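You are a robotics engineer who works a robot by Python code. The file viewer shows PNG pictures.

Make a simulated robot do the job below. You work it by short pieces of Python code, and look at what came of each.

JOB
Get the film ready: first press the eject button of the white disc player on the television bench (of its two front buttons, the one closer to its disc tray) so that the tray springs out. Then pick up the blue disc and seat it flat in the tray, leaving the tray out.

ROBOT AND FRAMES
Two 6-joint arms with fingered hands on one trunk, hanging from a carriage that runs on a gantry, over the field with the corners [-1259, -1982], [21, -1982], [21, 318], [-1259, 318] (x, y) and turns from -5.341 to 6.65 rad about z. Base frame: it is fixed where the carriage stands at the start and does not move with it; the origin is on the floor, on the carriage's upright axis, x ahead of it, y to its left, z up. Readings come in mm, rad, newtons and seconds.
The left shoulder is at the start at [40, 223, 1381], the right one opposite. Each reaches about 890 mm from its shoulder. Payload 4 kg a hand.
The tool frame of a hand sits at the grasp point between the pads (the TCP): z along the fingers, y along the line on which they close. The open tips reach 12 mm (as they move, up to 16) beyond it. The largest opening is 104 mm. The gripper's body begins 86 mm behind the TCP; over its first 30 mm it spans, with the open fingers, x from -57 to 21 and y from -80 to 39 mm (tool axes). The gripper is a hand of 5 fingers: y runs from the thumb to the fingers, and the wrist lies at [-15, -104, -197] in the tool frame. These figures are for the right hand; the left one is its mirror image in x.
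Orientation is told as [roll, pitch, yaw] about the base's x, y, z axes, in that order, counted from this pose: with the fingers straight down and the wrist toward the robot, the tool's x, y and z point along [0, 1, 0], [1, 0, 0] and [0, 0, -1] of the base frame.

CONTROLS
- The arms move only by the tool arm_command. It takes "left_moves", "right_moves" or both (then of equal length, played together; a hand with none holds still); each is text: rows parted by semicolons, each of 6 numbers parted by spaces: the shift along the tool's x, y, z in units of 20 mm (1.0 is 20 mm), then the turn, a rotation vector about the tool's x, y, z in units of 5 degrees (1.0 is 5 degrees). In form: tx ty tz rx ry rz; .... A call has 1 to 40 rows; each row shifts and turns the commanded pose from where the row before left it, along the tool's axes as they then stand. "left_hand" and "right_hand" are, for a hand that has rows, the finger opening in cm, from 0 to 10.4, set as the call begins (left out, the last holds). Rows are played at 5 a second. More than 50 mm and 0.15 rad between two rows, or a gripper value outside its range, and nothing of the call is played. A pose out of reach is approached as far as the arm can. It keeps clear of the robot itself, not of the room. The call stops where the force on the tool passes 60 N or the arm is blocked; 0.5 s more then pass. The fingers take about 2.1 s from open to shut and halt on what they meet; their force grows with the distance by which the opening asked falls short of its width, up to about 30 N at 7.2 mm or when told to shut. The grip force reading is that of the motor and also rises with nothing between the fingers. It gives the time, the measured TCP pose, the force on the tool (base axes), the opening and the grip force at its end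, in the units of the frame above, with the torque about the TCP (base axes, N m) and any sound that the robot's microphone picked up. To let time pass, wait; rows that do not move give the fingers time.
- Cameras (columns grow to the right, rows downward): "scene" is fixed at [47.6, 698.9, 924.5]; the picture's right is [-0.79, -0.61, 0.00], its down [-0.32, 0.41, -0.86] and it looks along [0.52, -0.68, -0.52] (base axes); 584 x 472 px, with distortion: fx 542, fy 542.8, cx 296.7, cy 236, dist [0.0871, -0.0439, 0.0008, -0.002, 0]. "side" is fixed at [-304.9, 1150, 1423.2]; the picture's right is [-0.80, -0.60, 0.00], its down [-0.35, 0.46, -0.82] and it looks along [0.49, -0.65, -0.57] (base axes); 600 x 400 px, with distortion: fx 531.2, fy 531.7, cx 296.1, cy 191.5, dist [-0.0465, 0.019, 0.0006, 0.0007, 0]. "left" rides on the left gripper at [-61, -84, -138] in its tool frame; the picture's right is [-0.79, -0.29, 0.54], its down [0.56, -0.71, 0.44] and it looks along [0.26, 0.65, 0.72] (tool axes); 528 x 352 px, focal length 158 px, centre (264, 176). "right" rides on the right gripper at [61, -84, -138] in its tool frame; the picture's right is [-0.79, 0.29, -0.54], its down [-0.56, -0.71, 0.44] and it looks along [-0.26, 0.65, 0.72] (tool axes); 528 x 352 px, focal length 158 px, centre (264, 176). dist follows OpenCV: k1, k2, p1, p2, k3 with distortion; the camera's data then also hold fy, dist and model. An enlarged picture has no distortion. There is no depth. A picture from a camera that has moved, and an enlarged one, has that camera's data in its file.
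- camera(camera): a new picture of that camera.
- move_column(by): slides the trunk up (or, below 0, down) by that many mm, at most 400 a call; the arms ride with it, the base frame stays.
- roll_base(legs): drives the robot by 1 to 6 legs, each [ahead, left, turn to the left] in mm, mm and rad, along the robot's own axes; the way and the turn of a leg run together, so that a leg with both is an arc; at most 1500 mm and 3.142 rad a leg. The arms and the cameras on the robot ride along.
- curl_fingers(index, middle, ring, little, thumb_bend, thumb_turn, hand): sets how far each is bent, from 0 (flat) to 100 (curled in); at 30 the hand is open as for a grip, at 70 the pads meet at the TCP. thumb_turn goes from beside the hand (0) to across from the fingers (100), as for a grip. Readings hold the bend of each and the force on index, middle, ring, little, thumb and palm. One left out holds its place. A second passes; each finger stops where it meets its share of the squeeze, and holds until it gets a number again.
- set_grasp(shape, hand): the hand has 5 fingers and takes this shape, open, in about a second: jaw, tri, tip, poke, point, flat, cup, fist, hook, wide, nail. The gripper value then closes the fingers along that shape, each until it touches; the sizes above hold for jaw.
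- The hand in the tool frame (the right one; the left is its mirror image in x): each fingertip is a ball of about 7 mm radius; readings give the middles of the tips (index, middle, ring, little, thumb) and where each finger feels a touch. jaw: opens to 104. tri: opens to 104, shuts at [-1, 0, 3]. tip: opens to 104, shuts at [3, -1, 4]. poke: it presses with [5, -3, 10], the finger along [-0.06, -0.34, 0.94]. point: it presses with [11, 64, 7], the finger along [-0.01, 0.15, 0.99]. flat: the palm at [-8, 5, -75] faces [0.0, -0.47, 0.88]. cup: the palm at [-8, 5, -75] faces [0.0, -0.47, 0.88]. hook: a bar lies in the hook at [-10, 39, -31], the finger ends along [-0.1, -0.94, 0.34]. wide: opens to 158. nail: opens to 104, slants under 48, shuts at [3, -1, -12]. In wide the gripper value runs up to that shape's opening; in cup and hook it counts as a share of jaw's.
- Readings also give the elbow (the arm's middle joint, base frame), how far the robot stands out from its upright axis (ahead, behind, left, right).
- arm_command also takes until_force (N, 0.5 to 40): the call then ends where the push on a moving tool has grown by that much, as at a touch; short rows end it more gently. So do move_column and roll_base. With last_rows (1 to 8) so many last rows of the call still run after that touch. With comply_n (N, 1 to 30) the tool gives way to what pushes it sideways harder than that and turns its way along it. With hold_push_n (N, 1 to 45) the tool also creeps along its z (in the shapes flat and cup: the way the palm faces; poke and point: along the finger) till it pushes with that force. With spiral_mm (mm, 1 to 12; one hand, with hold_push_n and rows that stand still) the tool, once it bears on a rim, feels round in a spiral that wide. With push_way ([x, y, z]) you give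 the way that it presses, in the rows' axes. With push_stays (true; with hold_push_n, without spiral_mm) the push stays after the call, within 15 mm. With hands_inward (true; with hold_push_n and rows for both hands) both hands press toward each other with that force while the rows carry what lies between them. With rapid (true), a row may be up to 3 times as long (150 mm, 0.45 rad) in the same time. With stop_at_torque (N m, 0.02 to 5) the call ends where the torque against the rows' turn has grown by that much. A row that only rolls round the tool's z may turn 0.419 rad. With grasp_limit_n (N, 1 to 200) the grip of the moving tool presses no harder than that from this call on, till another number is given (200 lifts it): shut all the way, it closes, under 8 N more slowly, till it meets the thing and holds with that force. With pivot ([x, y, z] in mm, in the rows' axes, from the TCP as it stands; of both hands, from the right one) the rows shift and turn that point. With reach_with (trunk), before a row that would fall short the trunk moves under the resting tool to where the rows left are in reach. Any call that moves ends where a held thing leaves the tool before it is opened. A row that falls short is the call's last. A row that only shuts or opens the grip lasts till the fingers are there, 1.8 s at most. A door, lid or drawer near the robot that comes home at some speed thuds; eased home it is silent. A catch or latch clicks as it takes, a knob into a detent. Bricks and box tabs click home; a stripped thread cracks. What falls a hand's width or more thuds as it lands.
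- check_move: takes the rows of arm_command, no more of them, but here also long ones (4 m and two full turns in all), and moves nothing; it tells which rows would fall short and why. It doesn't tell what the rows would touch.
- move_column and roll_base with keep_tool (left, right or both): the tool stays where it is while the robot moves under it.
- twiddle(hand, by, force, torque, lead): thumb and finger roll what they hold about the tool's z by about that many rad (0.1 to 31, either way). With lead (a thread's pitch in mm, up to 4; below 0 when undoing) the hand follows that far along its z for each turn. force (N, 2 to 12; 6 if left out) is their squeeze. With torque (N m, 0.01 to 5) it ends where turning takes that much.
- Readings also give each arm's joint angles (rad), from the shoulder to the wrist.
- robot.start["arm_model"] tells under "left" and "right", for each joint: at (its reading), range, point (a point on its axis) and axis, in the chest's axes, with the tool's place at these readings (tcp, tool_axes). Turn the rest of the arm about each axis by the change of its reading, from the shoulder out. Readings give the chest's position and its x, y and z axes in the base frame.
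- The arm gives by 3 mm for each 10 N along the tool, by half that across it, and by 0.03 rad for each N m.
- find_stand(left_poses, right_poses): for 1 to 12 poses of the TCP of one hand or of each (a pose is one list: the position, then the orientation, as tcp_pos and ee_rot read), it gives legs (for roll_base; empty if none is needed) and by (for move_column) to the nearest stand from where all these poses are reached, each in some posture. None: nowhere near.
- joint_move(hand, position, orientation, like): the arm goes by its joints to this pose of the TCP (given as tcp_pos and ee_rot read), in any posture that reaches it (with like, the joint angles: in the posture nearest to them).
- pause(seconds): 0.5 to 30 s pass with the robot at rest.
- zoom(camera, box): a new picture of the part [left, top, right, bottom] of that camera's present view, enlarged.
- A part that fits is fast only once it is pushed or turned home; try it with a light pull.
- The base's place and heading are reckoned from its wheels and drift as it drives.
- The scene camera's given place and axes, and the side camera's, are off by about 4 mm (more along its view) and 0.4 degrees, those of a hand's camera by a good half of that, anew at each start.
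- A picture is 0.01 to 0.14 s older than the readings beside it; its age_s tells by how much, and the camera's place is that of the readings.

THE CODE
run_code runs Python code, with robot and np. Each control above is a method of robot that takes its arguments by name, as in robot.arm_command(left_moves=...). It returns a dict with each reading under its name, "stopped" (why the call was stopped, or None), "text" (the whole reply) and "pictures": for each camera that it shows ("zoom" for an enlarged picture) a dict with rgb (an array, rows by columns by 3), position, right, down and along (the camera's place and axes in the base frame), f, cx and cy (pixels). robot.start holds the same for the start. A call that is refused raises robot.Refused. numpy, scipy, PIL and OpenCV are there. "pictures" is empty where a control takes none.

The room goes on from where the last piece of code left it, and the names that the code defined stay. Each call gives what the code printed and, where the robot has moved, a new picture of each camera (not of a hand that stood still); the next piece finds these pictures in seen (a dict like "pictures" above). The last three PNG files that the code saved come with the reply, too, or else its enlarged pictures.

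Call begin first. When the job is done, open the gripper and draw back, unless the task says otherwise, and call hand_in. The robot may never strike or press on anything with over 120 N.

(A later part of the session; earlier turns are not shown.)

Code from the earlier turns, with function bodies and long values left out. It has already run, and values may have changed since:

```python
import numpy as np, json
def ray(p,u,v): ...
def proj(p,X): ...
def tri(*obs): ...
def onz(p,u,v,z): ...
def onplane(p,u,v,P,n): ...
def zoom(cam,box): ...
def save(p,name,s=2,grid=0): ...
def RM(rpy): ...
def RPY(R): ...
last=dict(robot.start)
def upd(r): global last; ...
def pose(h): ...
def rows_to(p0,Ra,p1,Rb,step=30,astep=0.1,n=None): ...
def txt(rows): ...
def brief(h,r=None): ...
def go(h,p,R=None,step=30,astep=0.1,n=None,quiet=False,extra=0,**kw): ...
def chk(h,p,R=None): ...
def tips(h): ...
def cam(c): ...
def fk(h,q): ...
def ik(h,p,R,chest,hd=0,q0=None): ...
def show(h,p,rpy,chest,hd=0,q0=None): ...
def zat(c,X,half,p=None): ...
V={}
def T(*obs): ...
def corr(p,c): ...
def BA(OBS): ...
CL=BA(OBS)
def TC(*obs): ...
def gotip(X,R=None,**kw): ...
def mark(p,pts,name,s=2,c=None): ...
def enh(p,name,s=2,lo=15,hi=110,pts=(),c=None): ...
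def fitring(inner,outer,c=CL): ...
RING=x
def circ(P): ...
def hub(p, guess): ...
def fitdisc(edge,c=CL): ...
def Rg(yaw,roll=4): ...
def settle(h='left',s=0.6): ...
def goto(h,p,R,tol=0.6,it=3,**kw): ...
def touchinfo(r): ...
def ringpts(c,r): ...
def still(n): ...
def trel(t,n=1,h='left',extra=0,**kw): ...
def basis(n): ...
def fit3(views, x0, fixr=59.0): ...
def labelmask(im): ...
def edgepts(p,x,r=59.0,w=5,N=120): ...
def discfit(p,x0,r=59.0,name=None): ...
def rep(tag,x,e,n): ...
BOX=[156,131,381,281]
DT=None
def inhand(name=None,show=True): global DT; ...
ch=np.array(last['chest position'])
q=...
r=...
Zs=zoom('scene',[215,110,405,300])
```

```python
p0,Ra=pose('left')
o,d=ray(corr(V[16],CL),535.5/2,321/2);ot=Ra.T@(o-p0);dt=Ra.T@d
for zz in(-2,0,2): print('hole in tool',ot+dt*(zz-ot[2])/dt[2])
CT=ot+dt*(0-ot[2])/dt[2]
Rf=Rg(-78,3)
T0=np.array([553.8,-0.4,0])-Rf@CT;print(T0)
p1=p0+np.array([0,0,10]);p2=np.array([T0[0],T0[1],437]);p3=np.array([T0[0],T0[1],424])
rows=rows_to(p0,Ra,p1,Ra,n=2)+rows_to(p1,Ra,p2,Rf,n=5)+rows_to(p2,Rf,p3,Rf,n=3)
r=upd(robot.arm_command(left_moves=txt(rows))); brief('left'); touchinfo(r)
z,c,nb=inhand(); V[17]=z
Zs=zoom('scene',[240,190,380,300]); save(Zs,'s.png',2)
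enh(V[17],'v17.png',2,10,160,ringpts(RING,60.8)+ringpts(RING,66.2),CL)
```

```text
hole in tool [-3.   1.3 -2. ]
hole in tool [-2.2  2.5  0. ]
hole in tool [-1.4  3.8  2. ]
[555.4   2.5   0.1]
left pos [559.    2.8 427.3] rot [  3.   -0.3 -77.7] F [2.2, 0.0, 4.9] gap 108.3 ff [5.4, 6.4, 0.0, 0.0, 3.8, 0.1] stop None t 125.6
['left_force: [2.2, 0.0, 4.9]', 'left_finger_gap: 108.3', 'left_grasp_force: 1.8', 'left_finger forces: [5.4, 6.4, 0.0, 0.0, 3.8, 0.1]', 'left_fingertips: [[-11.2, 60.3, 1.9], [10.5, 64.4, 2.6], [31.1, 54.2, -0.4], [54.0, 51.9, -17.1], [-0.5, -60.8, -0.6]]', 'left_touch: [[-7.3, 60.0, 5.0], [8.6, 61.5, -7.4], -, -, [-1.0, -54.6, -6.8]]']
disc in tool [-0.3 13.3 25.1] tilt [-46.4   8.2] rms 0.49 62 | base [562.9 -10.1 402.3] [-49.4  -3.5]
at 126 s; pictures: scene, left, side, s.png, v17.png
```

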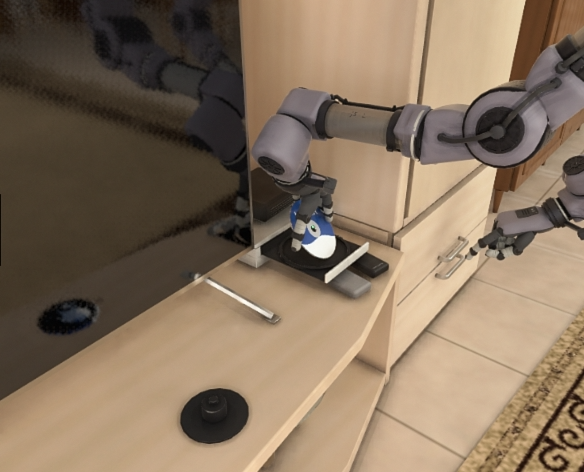

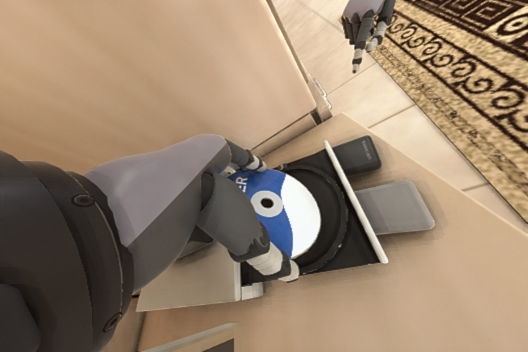

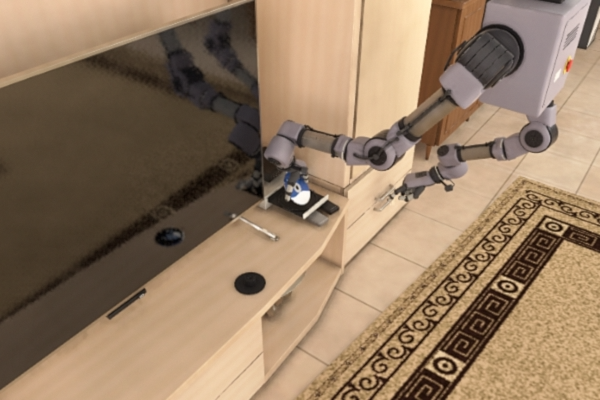

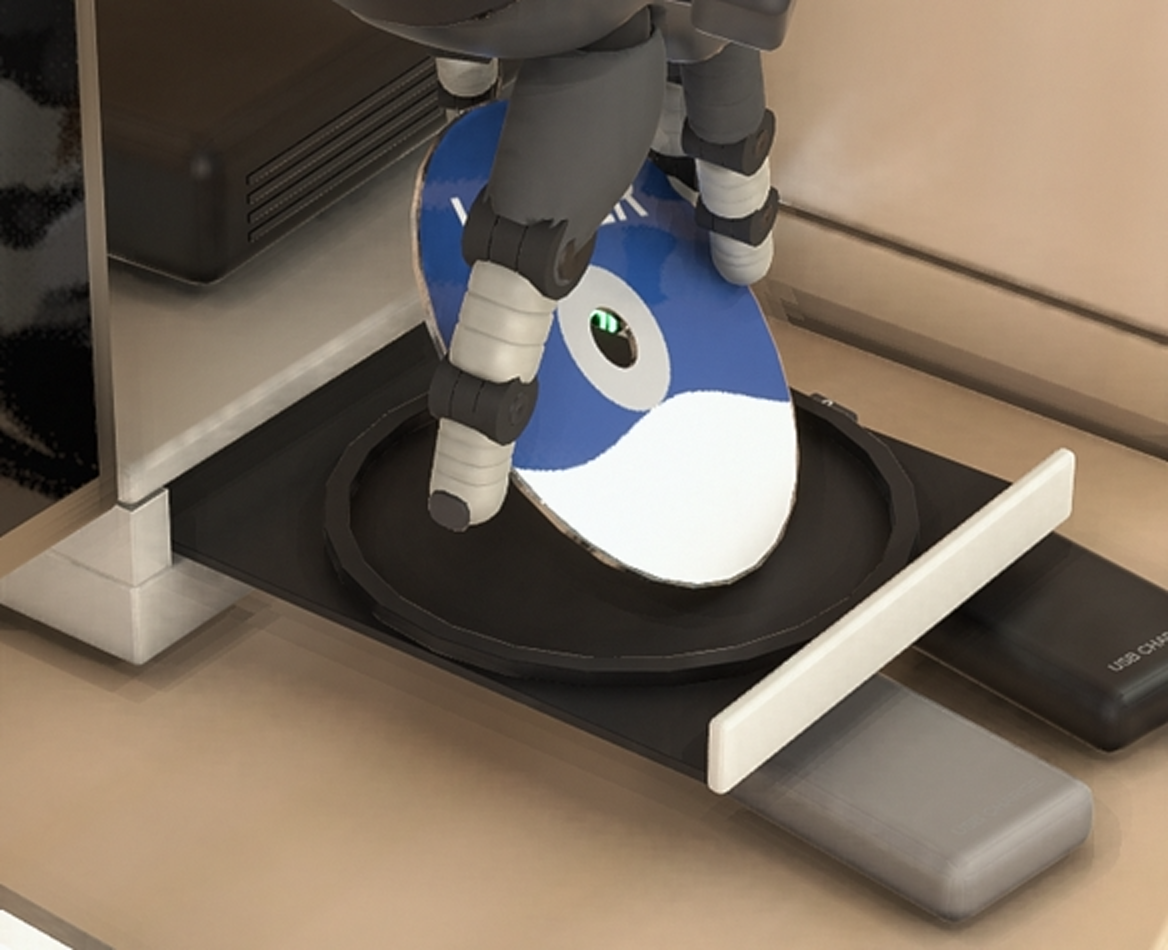

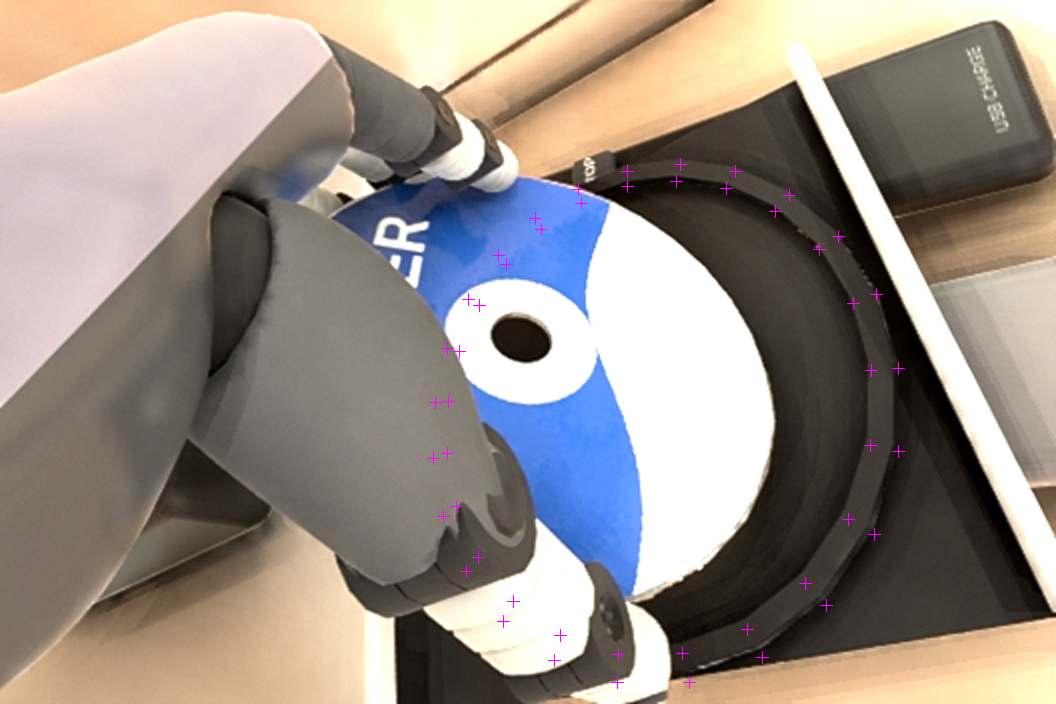

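```python
h10=[(436,362),(445,325),(480,293),(525,282),(570,293),(601,322),(610,358),(600,395),(568,428),(522,439),(475,428),(445,398)]
p=corr(V[10],CL);print('hub',circ(np.array([onz(p,(u-.5)/2,(v-.5)/2,375.3) for u,v in h10])))
def P2(L): return [((u-.5)/2,(v-.5)/2) for u,v in L]
p=corr(V[17],CL)
out17=P2([(345,208),(400,185),(530,177),(570,187),(608,201),(660,233),(712,280),(750,335),(772,400),(768,465),(745,520),(700,567),(636,596)])
hub17=P2([(445,328),(455,300),(480,283),(512,278),(550,286),(583,312),(598,347),(590,380),(562,400),(530,404),(495,396)])
x,e=fit3([(p,out17,59),(p,hub17,17.7)],[558,0,430,-1.1,-0.3]);print(x,e)
def desc(x):
    n=np.array([x[3],x[4],1.]);n/=np.linalg.norm(n);dn=n[:2]/np.linalg.norm(n[:2]);t=np.arccos(n[2])
    low=x[:3]+60*np.r_[dn*np.cos(t),-np.sin(t)]
    print('centre',x[:3],'tilt %.1f'%np.degrees(t),'downhill az %.1f'%np.degrees(np.arctan2(dn[1],dn[0])),'low',low);return low,dn,t
desc(x);X17=x
p0,Ra=pose('left');print('in tool',Ra.T@(x[:3]-p0))
ri17=P2([(630,184),(676,179),(725,187),(772,209),(815,247),(849,300),(866,365),(866,440),(845,510),(805,572),(748,618),(685,641)])
ro17=P2([(630,165),(678,159),(733,168),(787,192),(835,234),(873,292),(893,365),(893,445),(870,525),(822,595),(758,645),(690,668)])
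print(circ(np.array([onz(p,u,v,386.8) for u,v in ri17])),circ(np.array([onz(p,u,v,386.8) for u,v in ro17])))
# scene camera, shifted so that its ring matches
rs=P2([(347,515),(358,470),(390,432),(820,430),(868,470),(890,520),(878,565),(830,612),(750,645),(650,657),(560,653),(470,630),(400,595),(358,555)])
for z in (383,387): print(z,circ(np.array([onz(Zs,u,v,z) for u,v in rs])))
r=settle(); brief('left'); touchinfo(r); print(last['left_bend'])
```

```text
hub [444.1 370.   17.8]
[557.1  -3.8 427.3  -1.1  -0.3] 0.49092141016015506
centre [557.1  -3.8 427.3] tilt 49.8 downhill az -165.2 low [519.7 -13.7 381.5]
in tool [-3.2  6.  -0.2]
[553.6  -1.6  60.2] [554.1  -2.3  66.1]
383 [544.7   4.   60. ]
387 [541.1   9.2  59.5]
left pos [556.4   2.6 425. ] rot [  2.9  -0.3 -77.8] F [1.2, 0.2, 3.0] gap 108.9 ff [3.7, 4.4, 0.0, 0.0, 1.8, 0.0] stop None t 126.2
['left_force: [1.2, 0.2, 3.0]', 'left_finger_gap: 108.9', 'left_grasp_force: 0.5', 'left_finger forces: [3.7, 4.4, 0.0, 0.0, 1.8, 0.0]', 'left_fingertips: [[-11.4, 58.8, 3.6], [10.0, 63.4, 3.5], [31.1, 54.2, -0.4], [54.0, 51.9, -17.1], [-1.0, -63.3, -1.1]]', 'left_touch: [[-8.5, 59.7, 6.4], [7.1, 61.5, -4.8], -, -, [-1.8, -55.9, -8.4]]']
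[29.0, 28.0, 33.0, 34.0, 38.0, 97.0]
at 126 s; pictures: scene, side
```

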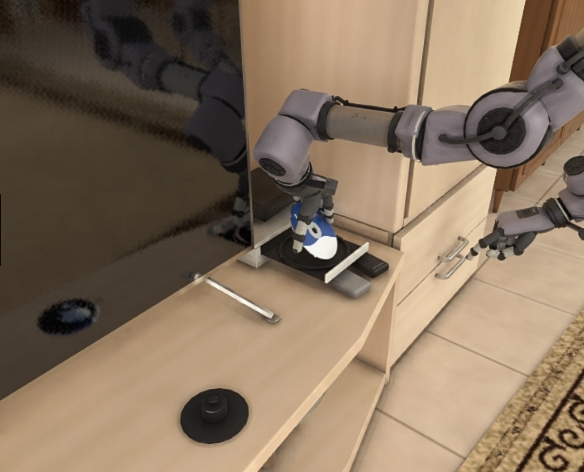

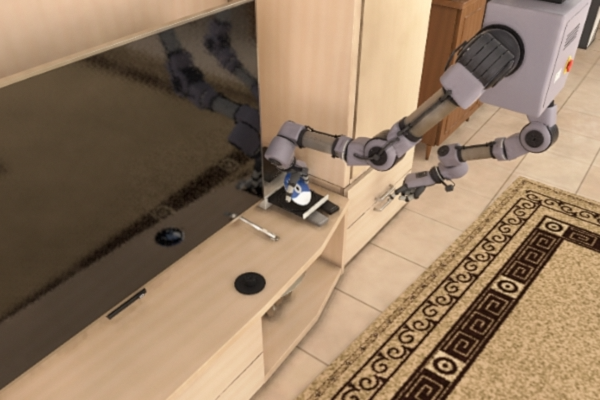

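```python
p0,Ra=pose('left')
p1=p0+np.array([0,0,11]);p2=p1+np.array([-23,-3,0])
rows=rows_to(p0,Ra,p1,Ra,n=3)+rows_to(p1,Ra,p2,Ra,n=5)
r=upd(robot.arm_command(left_moves=txt(rows),left_hand=10.7)); brief('left'); touchinfo(r)
V[18]=zoom('left',BOX); enh(V[18],'v18.png',2,10,200,ringpts(RING,60.8),CL)
Zs=zoom('scene',[240,190,380,300]); save(Zs,'s.png',2)
```

```text
left pos [532.5   1.9 435.8] rot [  3.   -0.1 -77.8] F [0.5, 0.9, 2.0] gap 107.0 ff [0.0, 2.6, 0.1, 0.1, 3.3, 0.0] stop None t 128.3
['left_force: [0.5, 0.9, 2.0]', 'left_finger_gap: 107.0', 'left_grasp_force: 3.0', 'left_finger forces: [0.0, 2.6, 0.1, 0.1, 3.3, 0.0]', 'left_fingertips: [[-10.3, 56.0, 4.0], [9.8, 60.6, 3.2], [32.0, 54.3, -0.5], [54.0, 50.0, -15.6], [0.5, -60.9, -0.1]]', 'left_touch: [-, [7.7, 61.8, -22.1], -, -, [-1.9, -53.6, -4.2]]']
at 128 s; pictures: scene, left, side, v18.png, s.png
```

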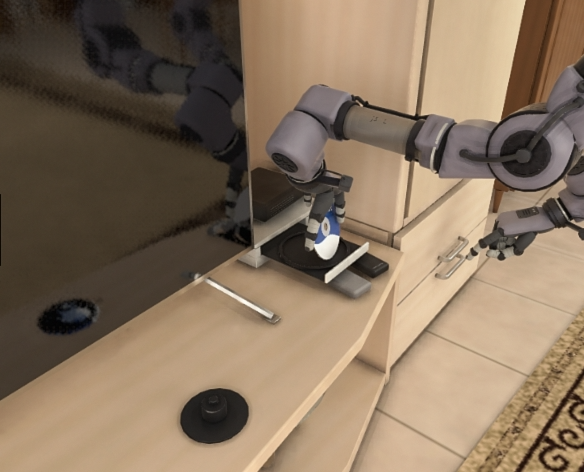

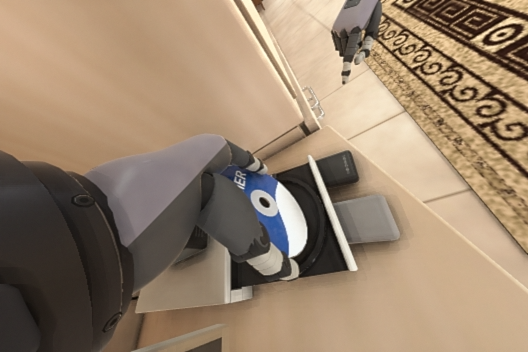

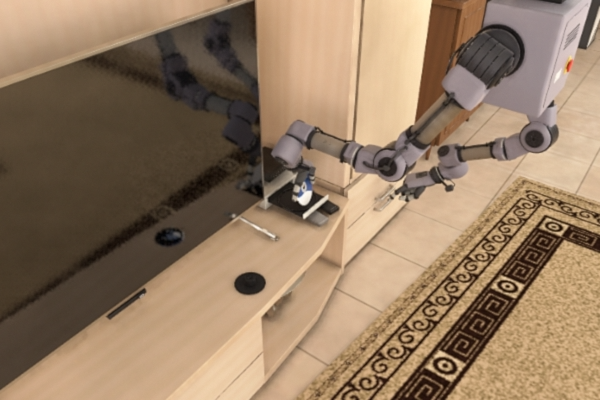

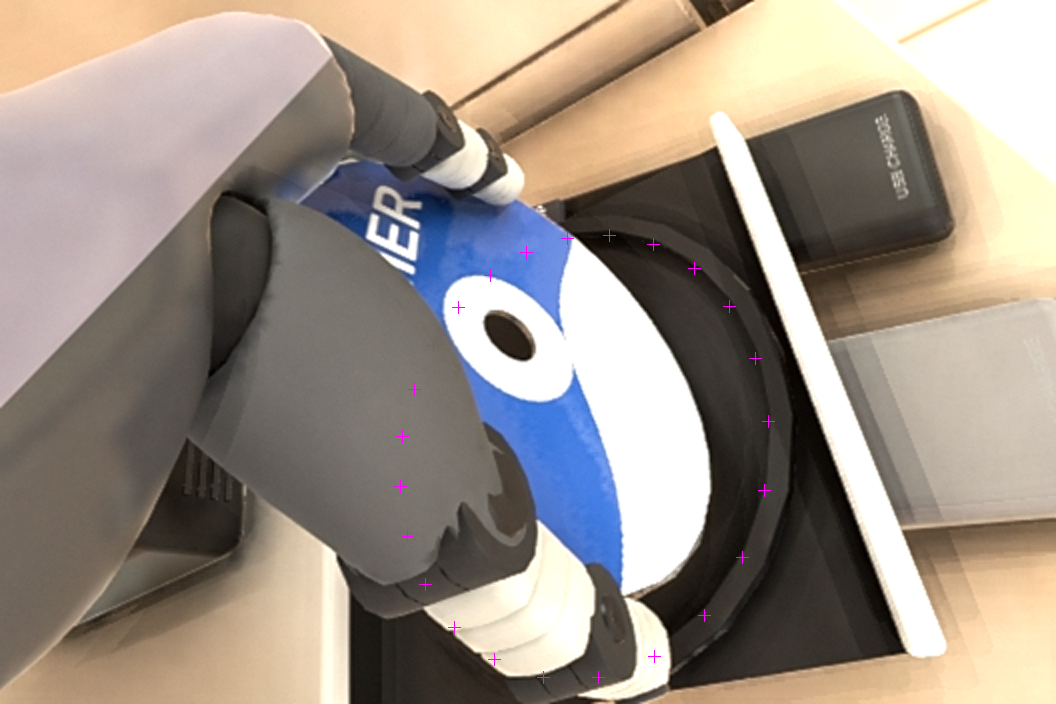

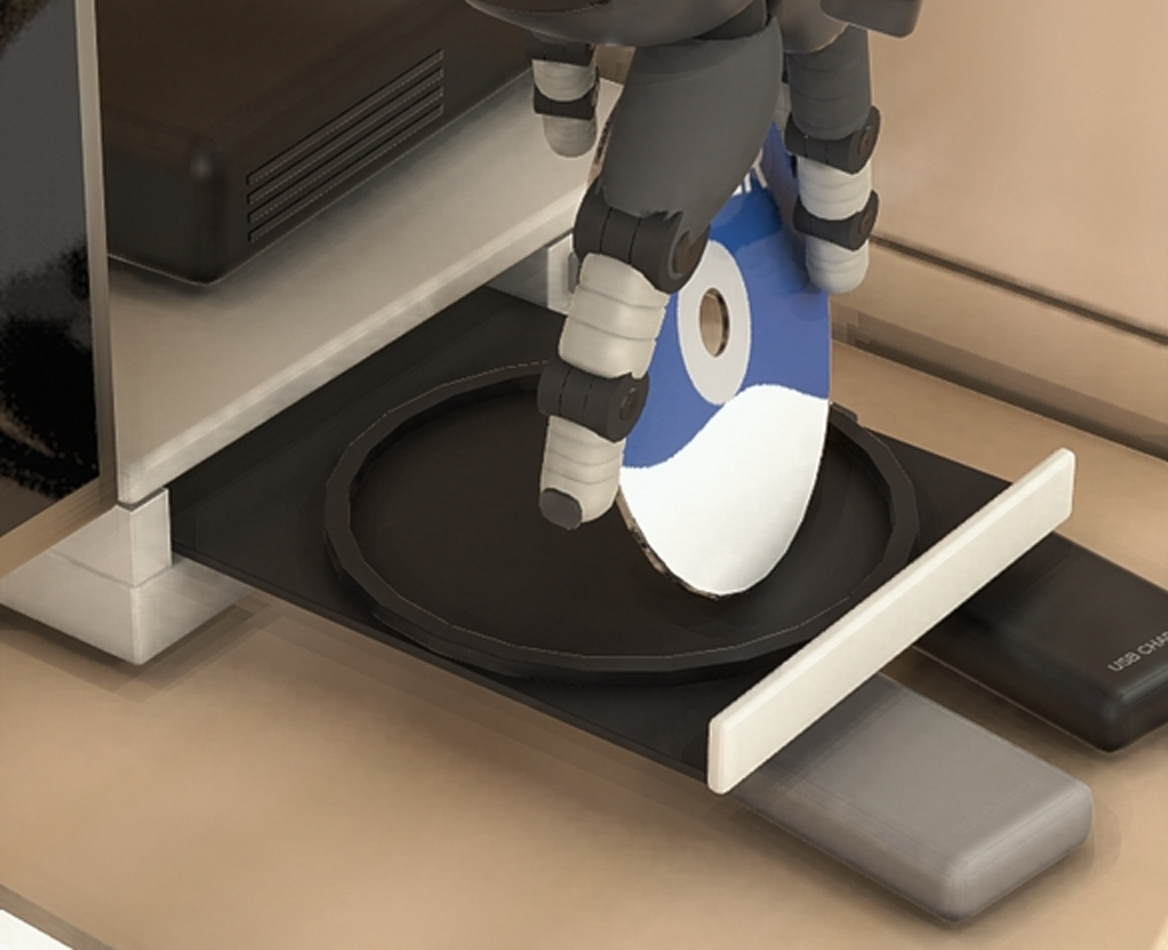

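```python
p=corr(V[18],CL)
out18=P2([(335,172),(520,202),(575,237),(620,280),(660,335),(695,400),(710,465),(703,530),(672,572),(630,594)])
hub18=P2([(444,305),(452,283),(478,275),(510,282),(545,307),(567,340),(574,372),(563,395),(540,401),(505,392),(470,365),(450,335)])
x,e=fit3([(p,out18,59),(p,hub18,17.7)],[533,-4,438,-2.5,-0.6]);print(x,e);low,dn,t=desc(x)
p0,Ra=pose('left');print('in tool',Ra.T@(x[:3]-p0))
ri18=P2([(608,234),(652,241),(693,265),(728,303),(755,355),(768,420),(764,488),(742,556),(703,612)])
print(circ(np.array([onz(p,u,v,386.8) for u,v in ri18])))
# correct the scene camera with known points (ring centre, disc start) by a shift, then check the fit there
SH=np.array([553.8,-0.8,386.8])-np.array([542.5,7.2,385.5])
def sc(p):
    q=dict(p);q['position']=p['position']+SH;return q
outS=P2([(770,125),(830,300),(830,400),(818,470),(790,545),(755,583),(720,594),(680,578),(645,535),(622,480)])
hubS=P2([(710,240),(735,262),(749,310),(748,360),(735,395),(718,404),(695,385),(680,340),(679,295)])
x2,e=fit3([(sc(Zs),outS,59),(sc(Zs),hubS,17.7),(p,out18,59),(p,hub18,17.7)],x);print(x2,e);desc(x2)
```

```text
[532.5  -6.3 437.3  -3.1  -0.7] 0.6614333469051104
centre [532.5  -6.3 437.3] tilt 72.6 downhill az -167.2 low [515.  -10.3 380.1]
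in tool [-1.6  8.  -1.6]
[553.4  -1.   60.6]
[532.3  -5.8 439.4  -3.1  -0.8] 1.0950509682408982
centre [532.3  -5.8 439.4] tilt 72.4 downhill az -166.0 low [514.6 -10.2 382.2]
at 128 s; pictures: none, as the robot has not moved
```

```python
p0,Ra=pose('left')
p1=p0+np.array([0,0,9]);p2=p1+np.array([-17,-4.5,0])
rows=rows_to(p0,Ra,p1,Ra,n=3)+[np.zeros(6)]*2+rows_to(p1,Ra,p2,Ra,n=4)
r=upd(robot.arm_command(left_moves=txt(rows))); brief('left'); touchinfo(r)
V[19]=zoom('left',BOX); enh(V[19],'v19.png',2,10,200,ringpts(RING,60.8),CL)
Zs=zoom('scene',[240,190,380,300]); save(Zs,'s.png',2)
```

```text
left pos [532.9   1.  444.4] rot [  3.   -0.3 -77.8] F [-0.9, -0.1, -0.2] gap 106.2 ff [0.2, 0.1, 0.0, 0.1, 0.1, 0.0] stop stopped in row 5 (left hand): the held thing left the tool; the commanded pose is now the measured one t 129.7
['left_force: [-0.9, -0.1, -0.2]', 'left_finger_gap: 106.2', 'left_grasp_force: 0.0', 'left_finger forces: [0.2, 0.1, 0.0, 0.1, 0.1, 0.0]', 'left_fingertips: [[-10.6, 59.1, 1.5], [9.8, 60.6, 3.2], [30.3, 60.1, 0.9], [54.5, 56.5, -19.5], [0.1, -60.8, 1.1]]']
at 130 s; pictures: scene, left, side, v19.png, s.png
```

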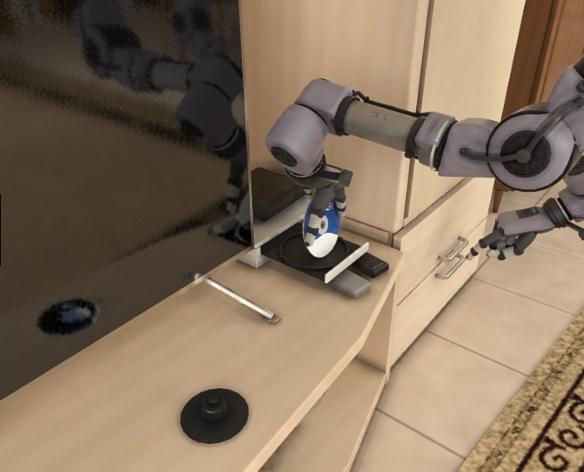

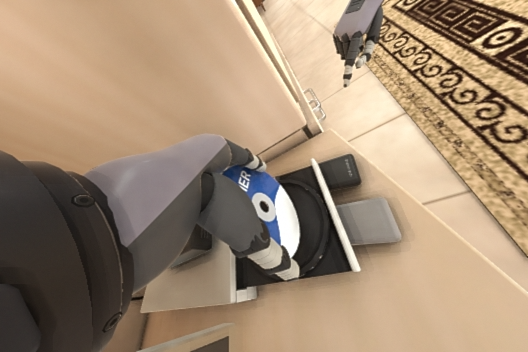

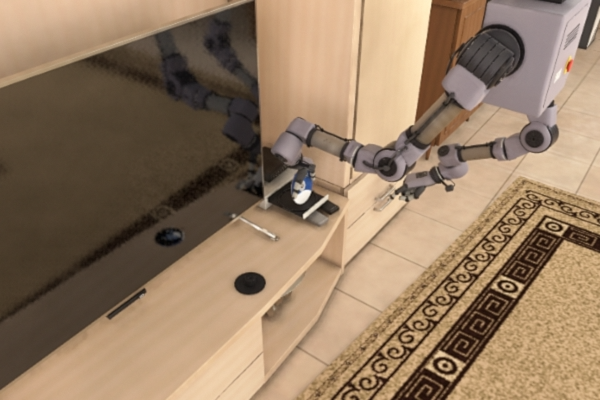

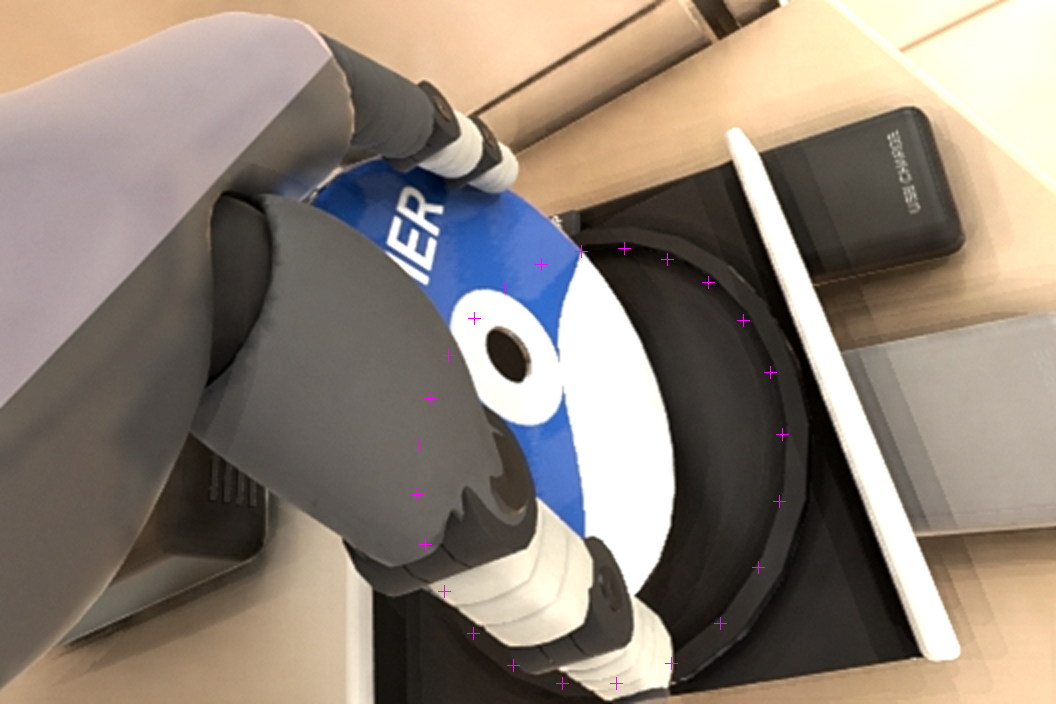

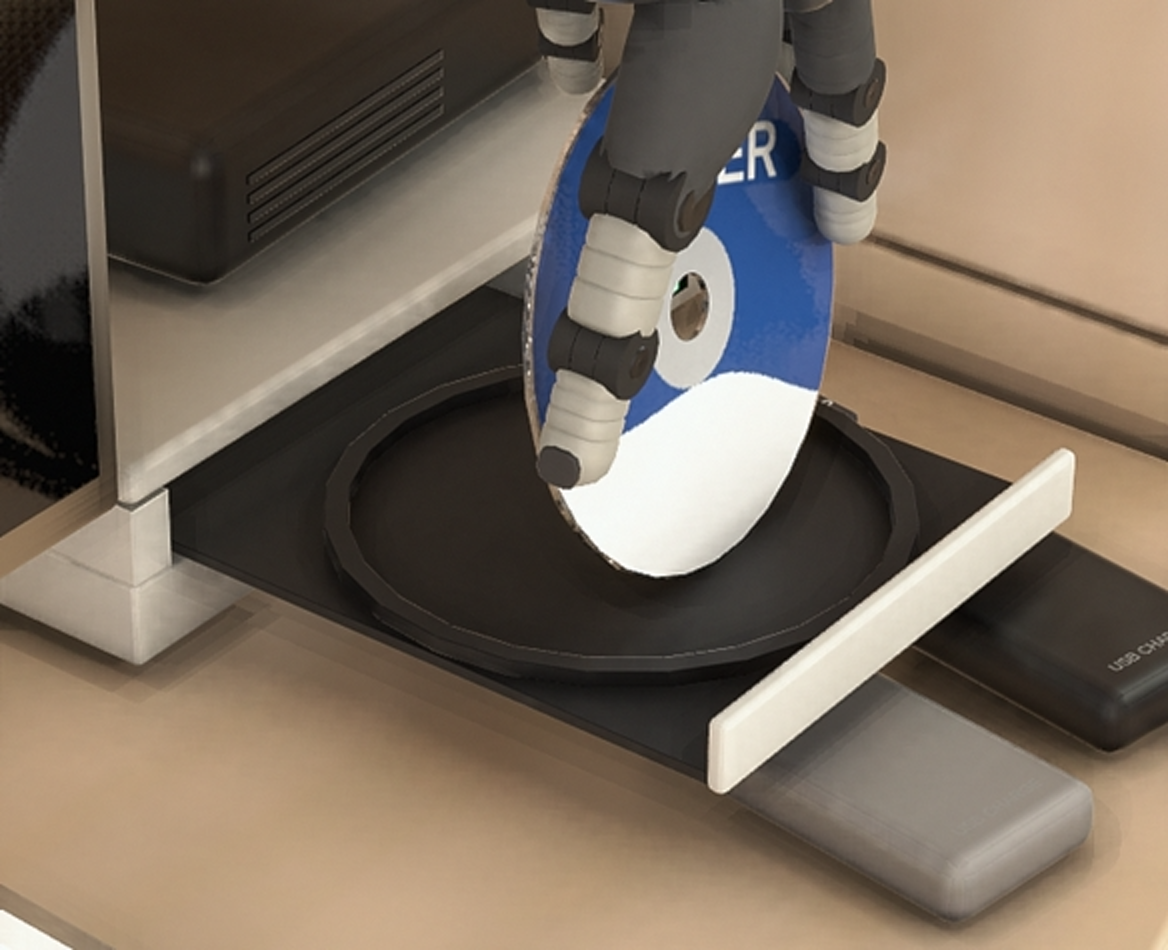

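```python
p=corr(V[19],CL)
out19=P2([(318,196),(345,172),(380,160),(515,193),(550,220),(582,251),(620,305),(650,365),(669,430),(674,490),(662,550),(638,592)])
hub19=P2([(450,325),(458,298),(482,290),(515,300),(545,332),(560,370),(561,405),(545,422),(522,425),(495,413)])
outS=P2([(790,95),(833,250),(830,330),(818,400),(795,480),(760,535),(715,566),(665,576),(620,564),(580,525),(537,400),(531,330),(543,230),(570,150),(600,97)])
hubS=P2([(705,229),(725,245),(734,285),(729,335),(710,372),(685,387),(662,378)])
x,e=fit3([(p,out19,59),(p,hub19,17.7)],[538,0,440,-5,-0.6]);print(e);desc(x)
x,e=fit3([(sc(Zs),outS,59),(sc(Zs),hubS,17.7),(p,out19,59),(p,hub19,17.7)],x);print(e);low,dn,t=desc(x);X19=x
p0,Ra=pose('left');n=np.array([x[3],x[4],1]);n/=np.linalg.norm(n)
ct=Ra.T@(x[:3]-p0);nt=Ra.T@n;print('in tool',ct,np.round(nt,3).tolist())
for y,z in [(60,0),(55,-25),(30,-48),(3,-56),(3,-35),(3,0),(-55,0),(3,60)]:
    print((y,z),'x=%.1f'%(ct[0]-(nt[1]*(y-ct[1])+nt[2]*(z-ct[2]))/nt[0]))
print('tips dist to plane',(np.array(last['left_fingertips'])-ct)@nt,'radial',np.linalg.norm(np.array(last['left_fingertips'])-ct,axis=1))
Za=zoom('side',[255,150,345,220]); save(Za,'a.png',2)
Zb=zoom('scene',[285,160,365,250]); save(Zb,'b.png',2)
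Zc=zoom('left',[205,130,295,200]); save(Zc,'c.png',2)
```

```text
0.29496184902542416
centre [538.9  -7.2 438.2] tilt 77.5 downhill az -177.0 low [525.9  -7.9 379.6]
0.9420328095404936
centre [539.4  -6.9 439.7] tilt 76.1 downhill az -176.3 low [525.   -7.8 381.5]
in tool [4.4 9.1 5. ] [-0.946, -0.143, -0.29]
(60, 0) x=-1.8
(55, -25) x=6.7
(30, -48) x=17.5
(3, -56) x=24.0
(3, -35) x=17.6
(3, 0) x=6.8
(-55, 0) x=15.6
(3, 60) x=-11.6
tips dist to plane [  8.1 -11.9 -30.6 -47.1  15.2] radial [52.3 51.8 57.4 73.2 70.1]
at 130 s; pictures: a.png, b.png, c.png
```

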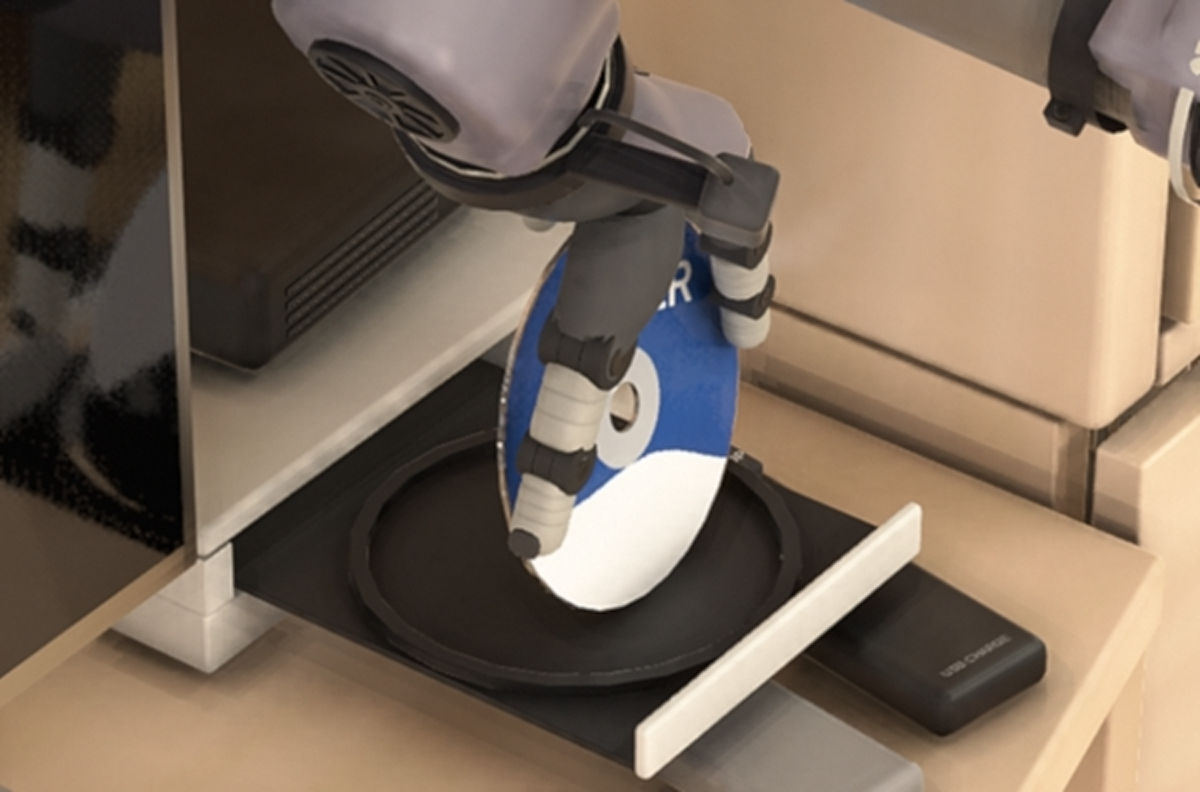

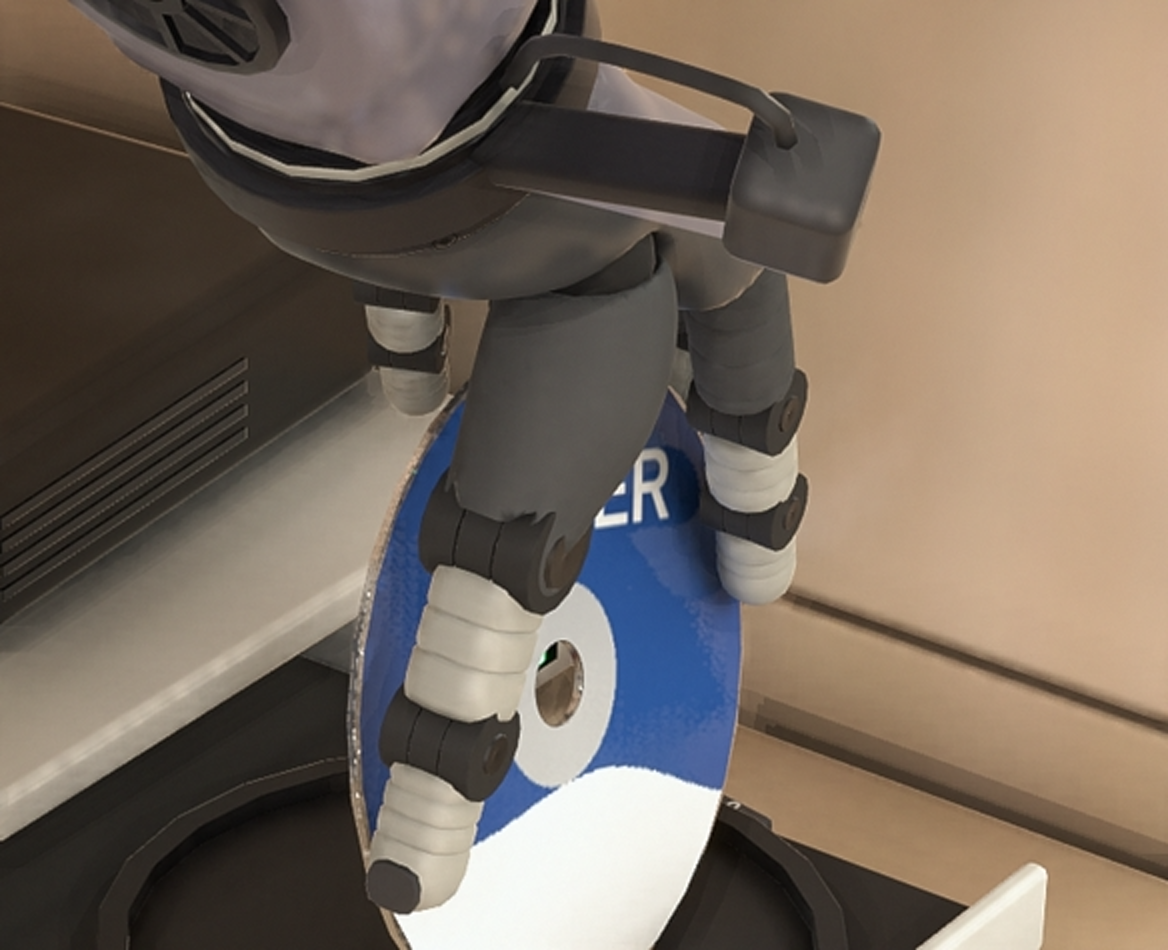

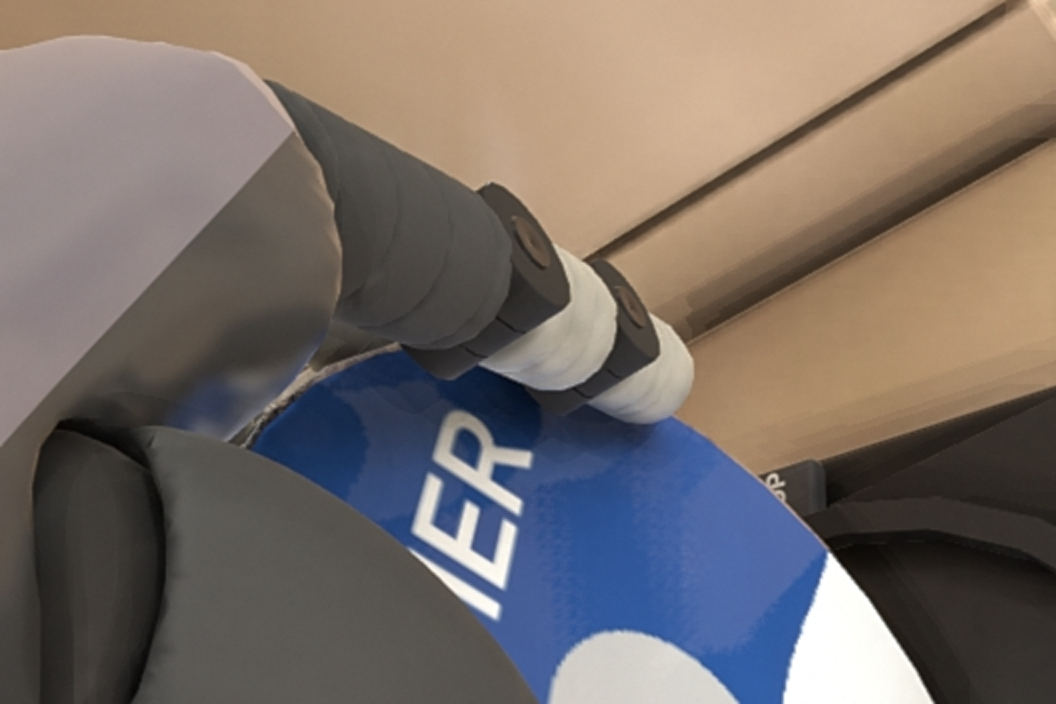

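```python
for b in (92,85,78,70,55):
    r=upd(robot.curl_fingers(ring=b,little=b,hand='right')); r=settle(s=0.5)
    print(b,last['right_fingertips'][2:4],last['right_bend'])
r=upd(robot.curl_fingers(ring=100,little=100,hand='right'))
touchinfo(r); brief('left')
Zs2=zoom('scene',[240,190,380,300]); print(np.abs(Zs2['rgb'].astype(int)-Zs['rgb']).mean())
```

```text
92 [[-25.4, -16.6, -48.9], [-40.6, -17.2, -53.3]] [29.0, 100.0, 92.0, 92.0, 98.0, 88.0]
85 [[-24.3, -16.3, -32.2], [-40.2, -15.8, -39.1]] [29.0, 100.0, 85.0, 85.0, 98.0, 88.0]
78 [[-25.2, -8.9, -15.3], [-42.3, -8.1, -23.6]] [29.0, 100.0, 78.0, 78.0, 98.0, 88.0]
70 [[-26.4, 7.7, -0.4], [-45.4, 6.7, -12.5]] [29.0, 100.0, 70.0, 70.0, 98.0, 88.0]
55 [[-27.9, 26.4, 1.8], [-48.3, 27.7, -11.7]] [29.0, 100.0, 55.0, 55.0, 100.0, 88.0]
['left_force: [-0.8, 0.3, -0.5]', 'left_finger_gap: 107.4', 'left_grasp_force: 0.0', 'left_finger forces: [0.1, 0.1, 0.1, 0.0, 0.0, 0.0]', 'left_fingertips: [[-10.6, 59.1, 1.5], [9.8, 60.6, 3.2], [30.3, 60.1, 0.9], [54.5, 56.5, -19.5], [0.1, -60.8, 1.1]]']
left pos [532.9   1.  444.4] rot [  3.   -0.3 -77.8] F [-0.8, 0.3, -0.5] gap 107.4 ff [0.1, 0.1, 0.1, 0.0, 0.0, 0.0] stop None t 138.7
1.8241552511415524
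at 139 s; pictures: scene, right, side, 235_zoom.png
```

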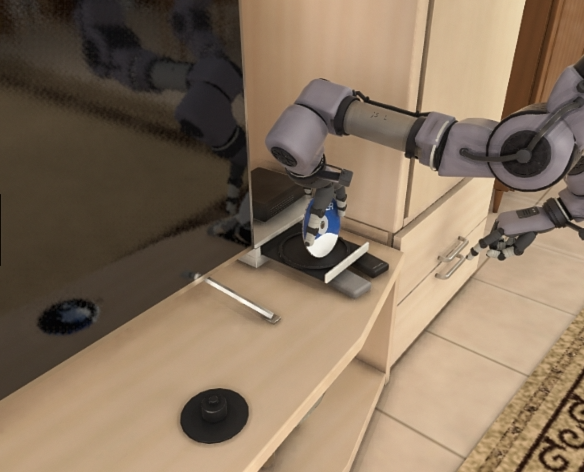

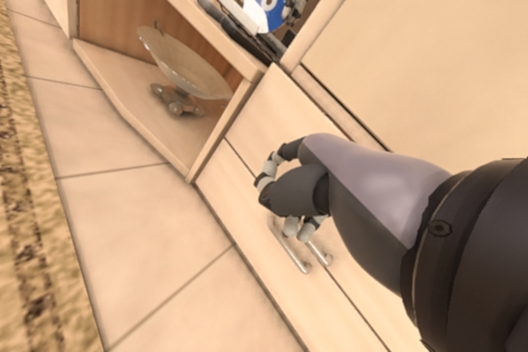

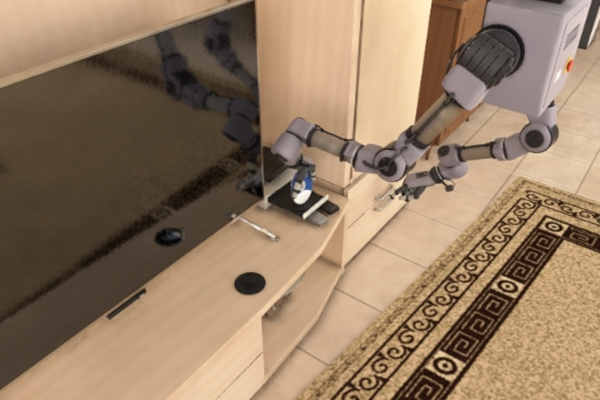

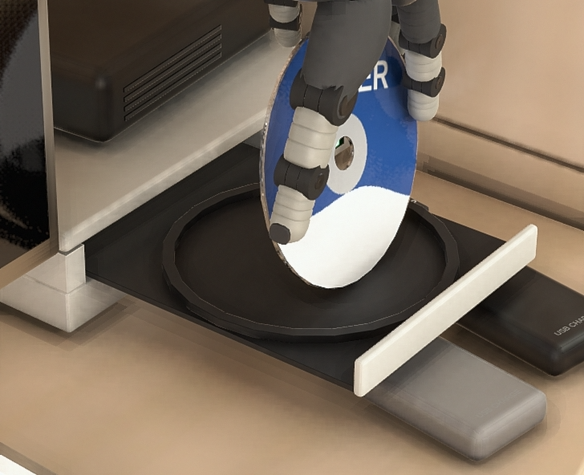

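```python
def look(tag=None):
    global Zs,Zh
    Zs=zoom('scene',[240,190,380,300]); save(Zs,'s.png',2)
    Zh=zoom('left',BOX); enh(Zh,'h.png',2,5,220,ringpts(RING,60.8),CL)
    if tag: V[tag]=Zh; V['s%s'%tag]=Zs
r=upd(robot.curl_fingers(thumb_bend=0,little=100,hand='left')); touchinfo(r)
r=upd(robot.curl_fingers(ring=60,hand='left')); touchinfo(r)
r=upd(robot.curl_fingers(ring=77,hand='left')); touchinfo(r); print(last['left_bend']); brief('left')
look(20)
```

```text
['left_force: [-0.2, 0.7, -0.5]', 'left_finger_gap: 122.2', 'left_grasp_force: 0.4', 'left_finger forces: [0.2, 0.1, 0.0, 0.0, 0.0, 0.0]', 'left_fingertips: [[-10.6, 59.1, 1.5], [9.8, 60.6, 3.2], [30.3, 60.1, 0.9], [51.5, 37.1, -11.1], [1.8, -77.3, -6.3]]']
['left_force: [0.9, -0.1, -0.2]', 'left_finger_gap: 126.2', 'left_grasp_force: 0.2', 'left_finger forces: [0.1, 0.1, 0.1, 0.0, 0.0, 0.1]', 'left_fingertips: [[-10.6, 59.1, 1.5], [9.8, 60.6, 3.2], [29.5, 50.1, 3.3], [48.2, 24.3, -9.2], [1.5, -80.0, -9.2]]']
['left_force: [-0.3, -0.2, -0.6]', 'left_finger_gap: 124.5', 'left_grasp_force: 0.2', 'left_finger forces: [0.0, 0.2, 0.0, 0.1, 0.0, 0.0]', 'left_fingertips: [[-10.6, 59.1, 1.5], [9.8, 60.6, 3.2], [28.9, 38.5, 2.8], [46.1, 11.6, -10.1], [2.4, -78.8, -8.6]]']
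[31.0, 29.0, 45.0, 65.0, 2.0, 98.0]
left pos [532.9   1.  444.4] rot [  3.   -0.3 -77.8] F [-0.3, -0.2, -0.6] gap 124.5 ff [0.0, 0.2, 0.0, 0.1, 0.0, 0.0] stop None t 142.6
at 143 s; pictures: scene, left, side, s.png, h.png
```

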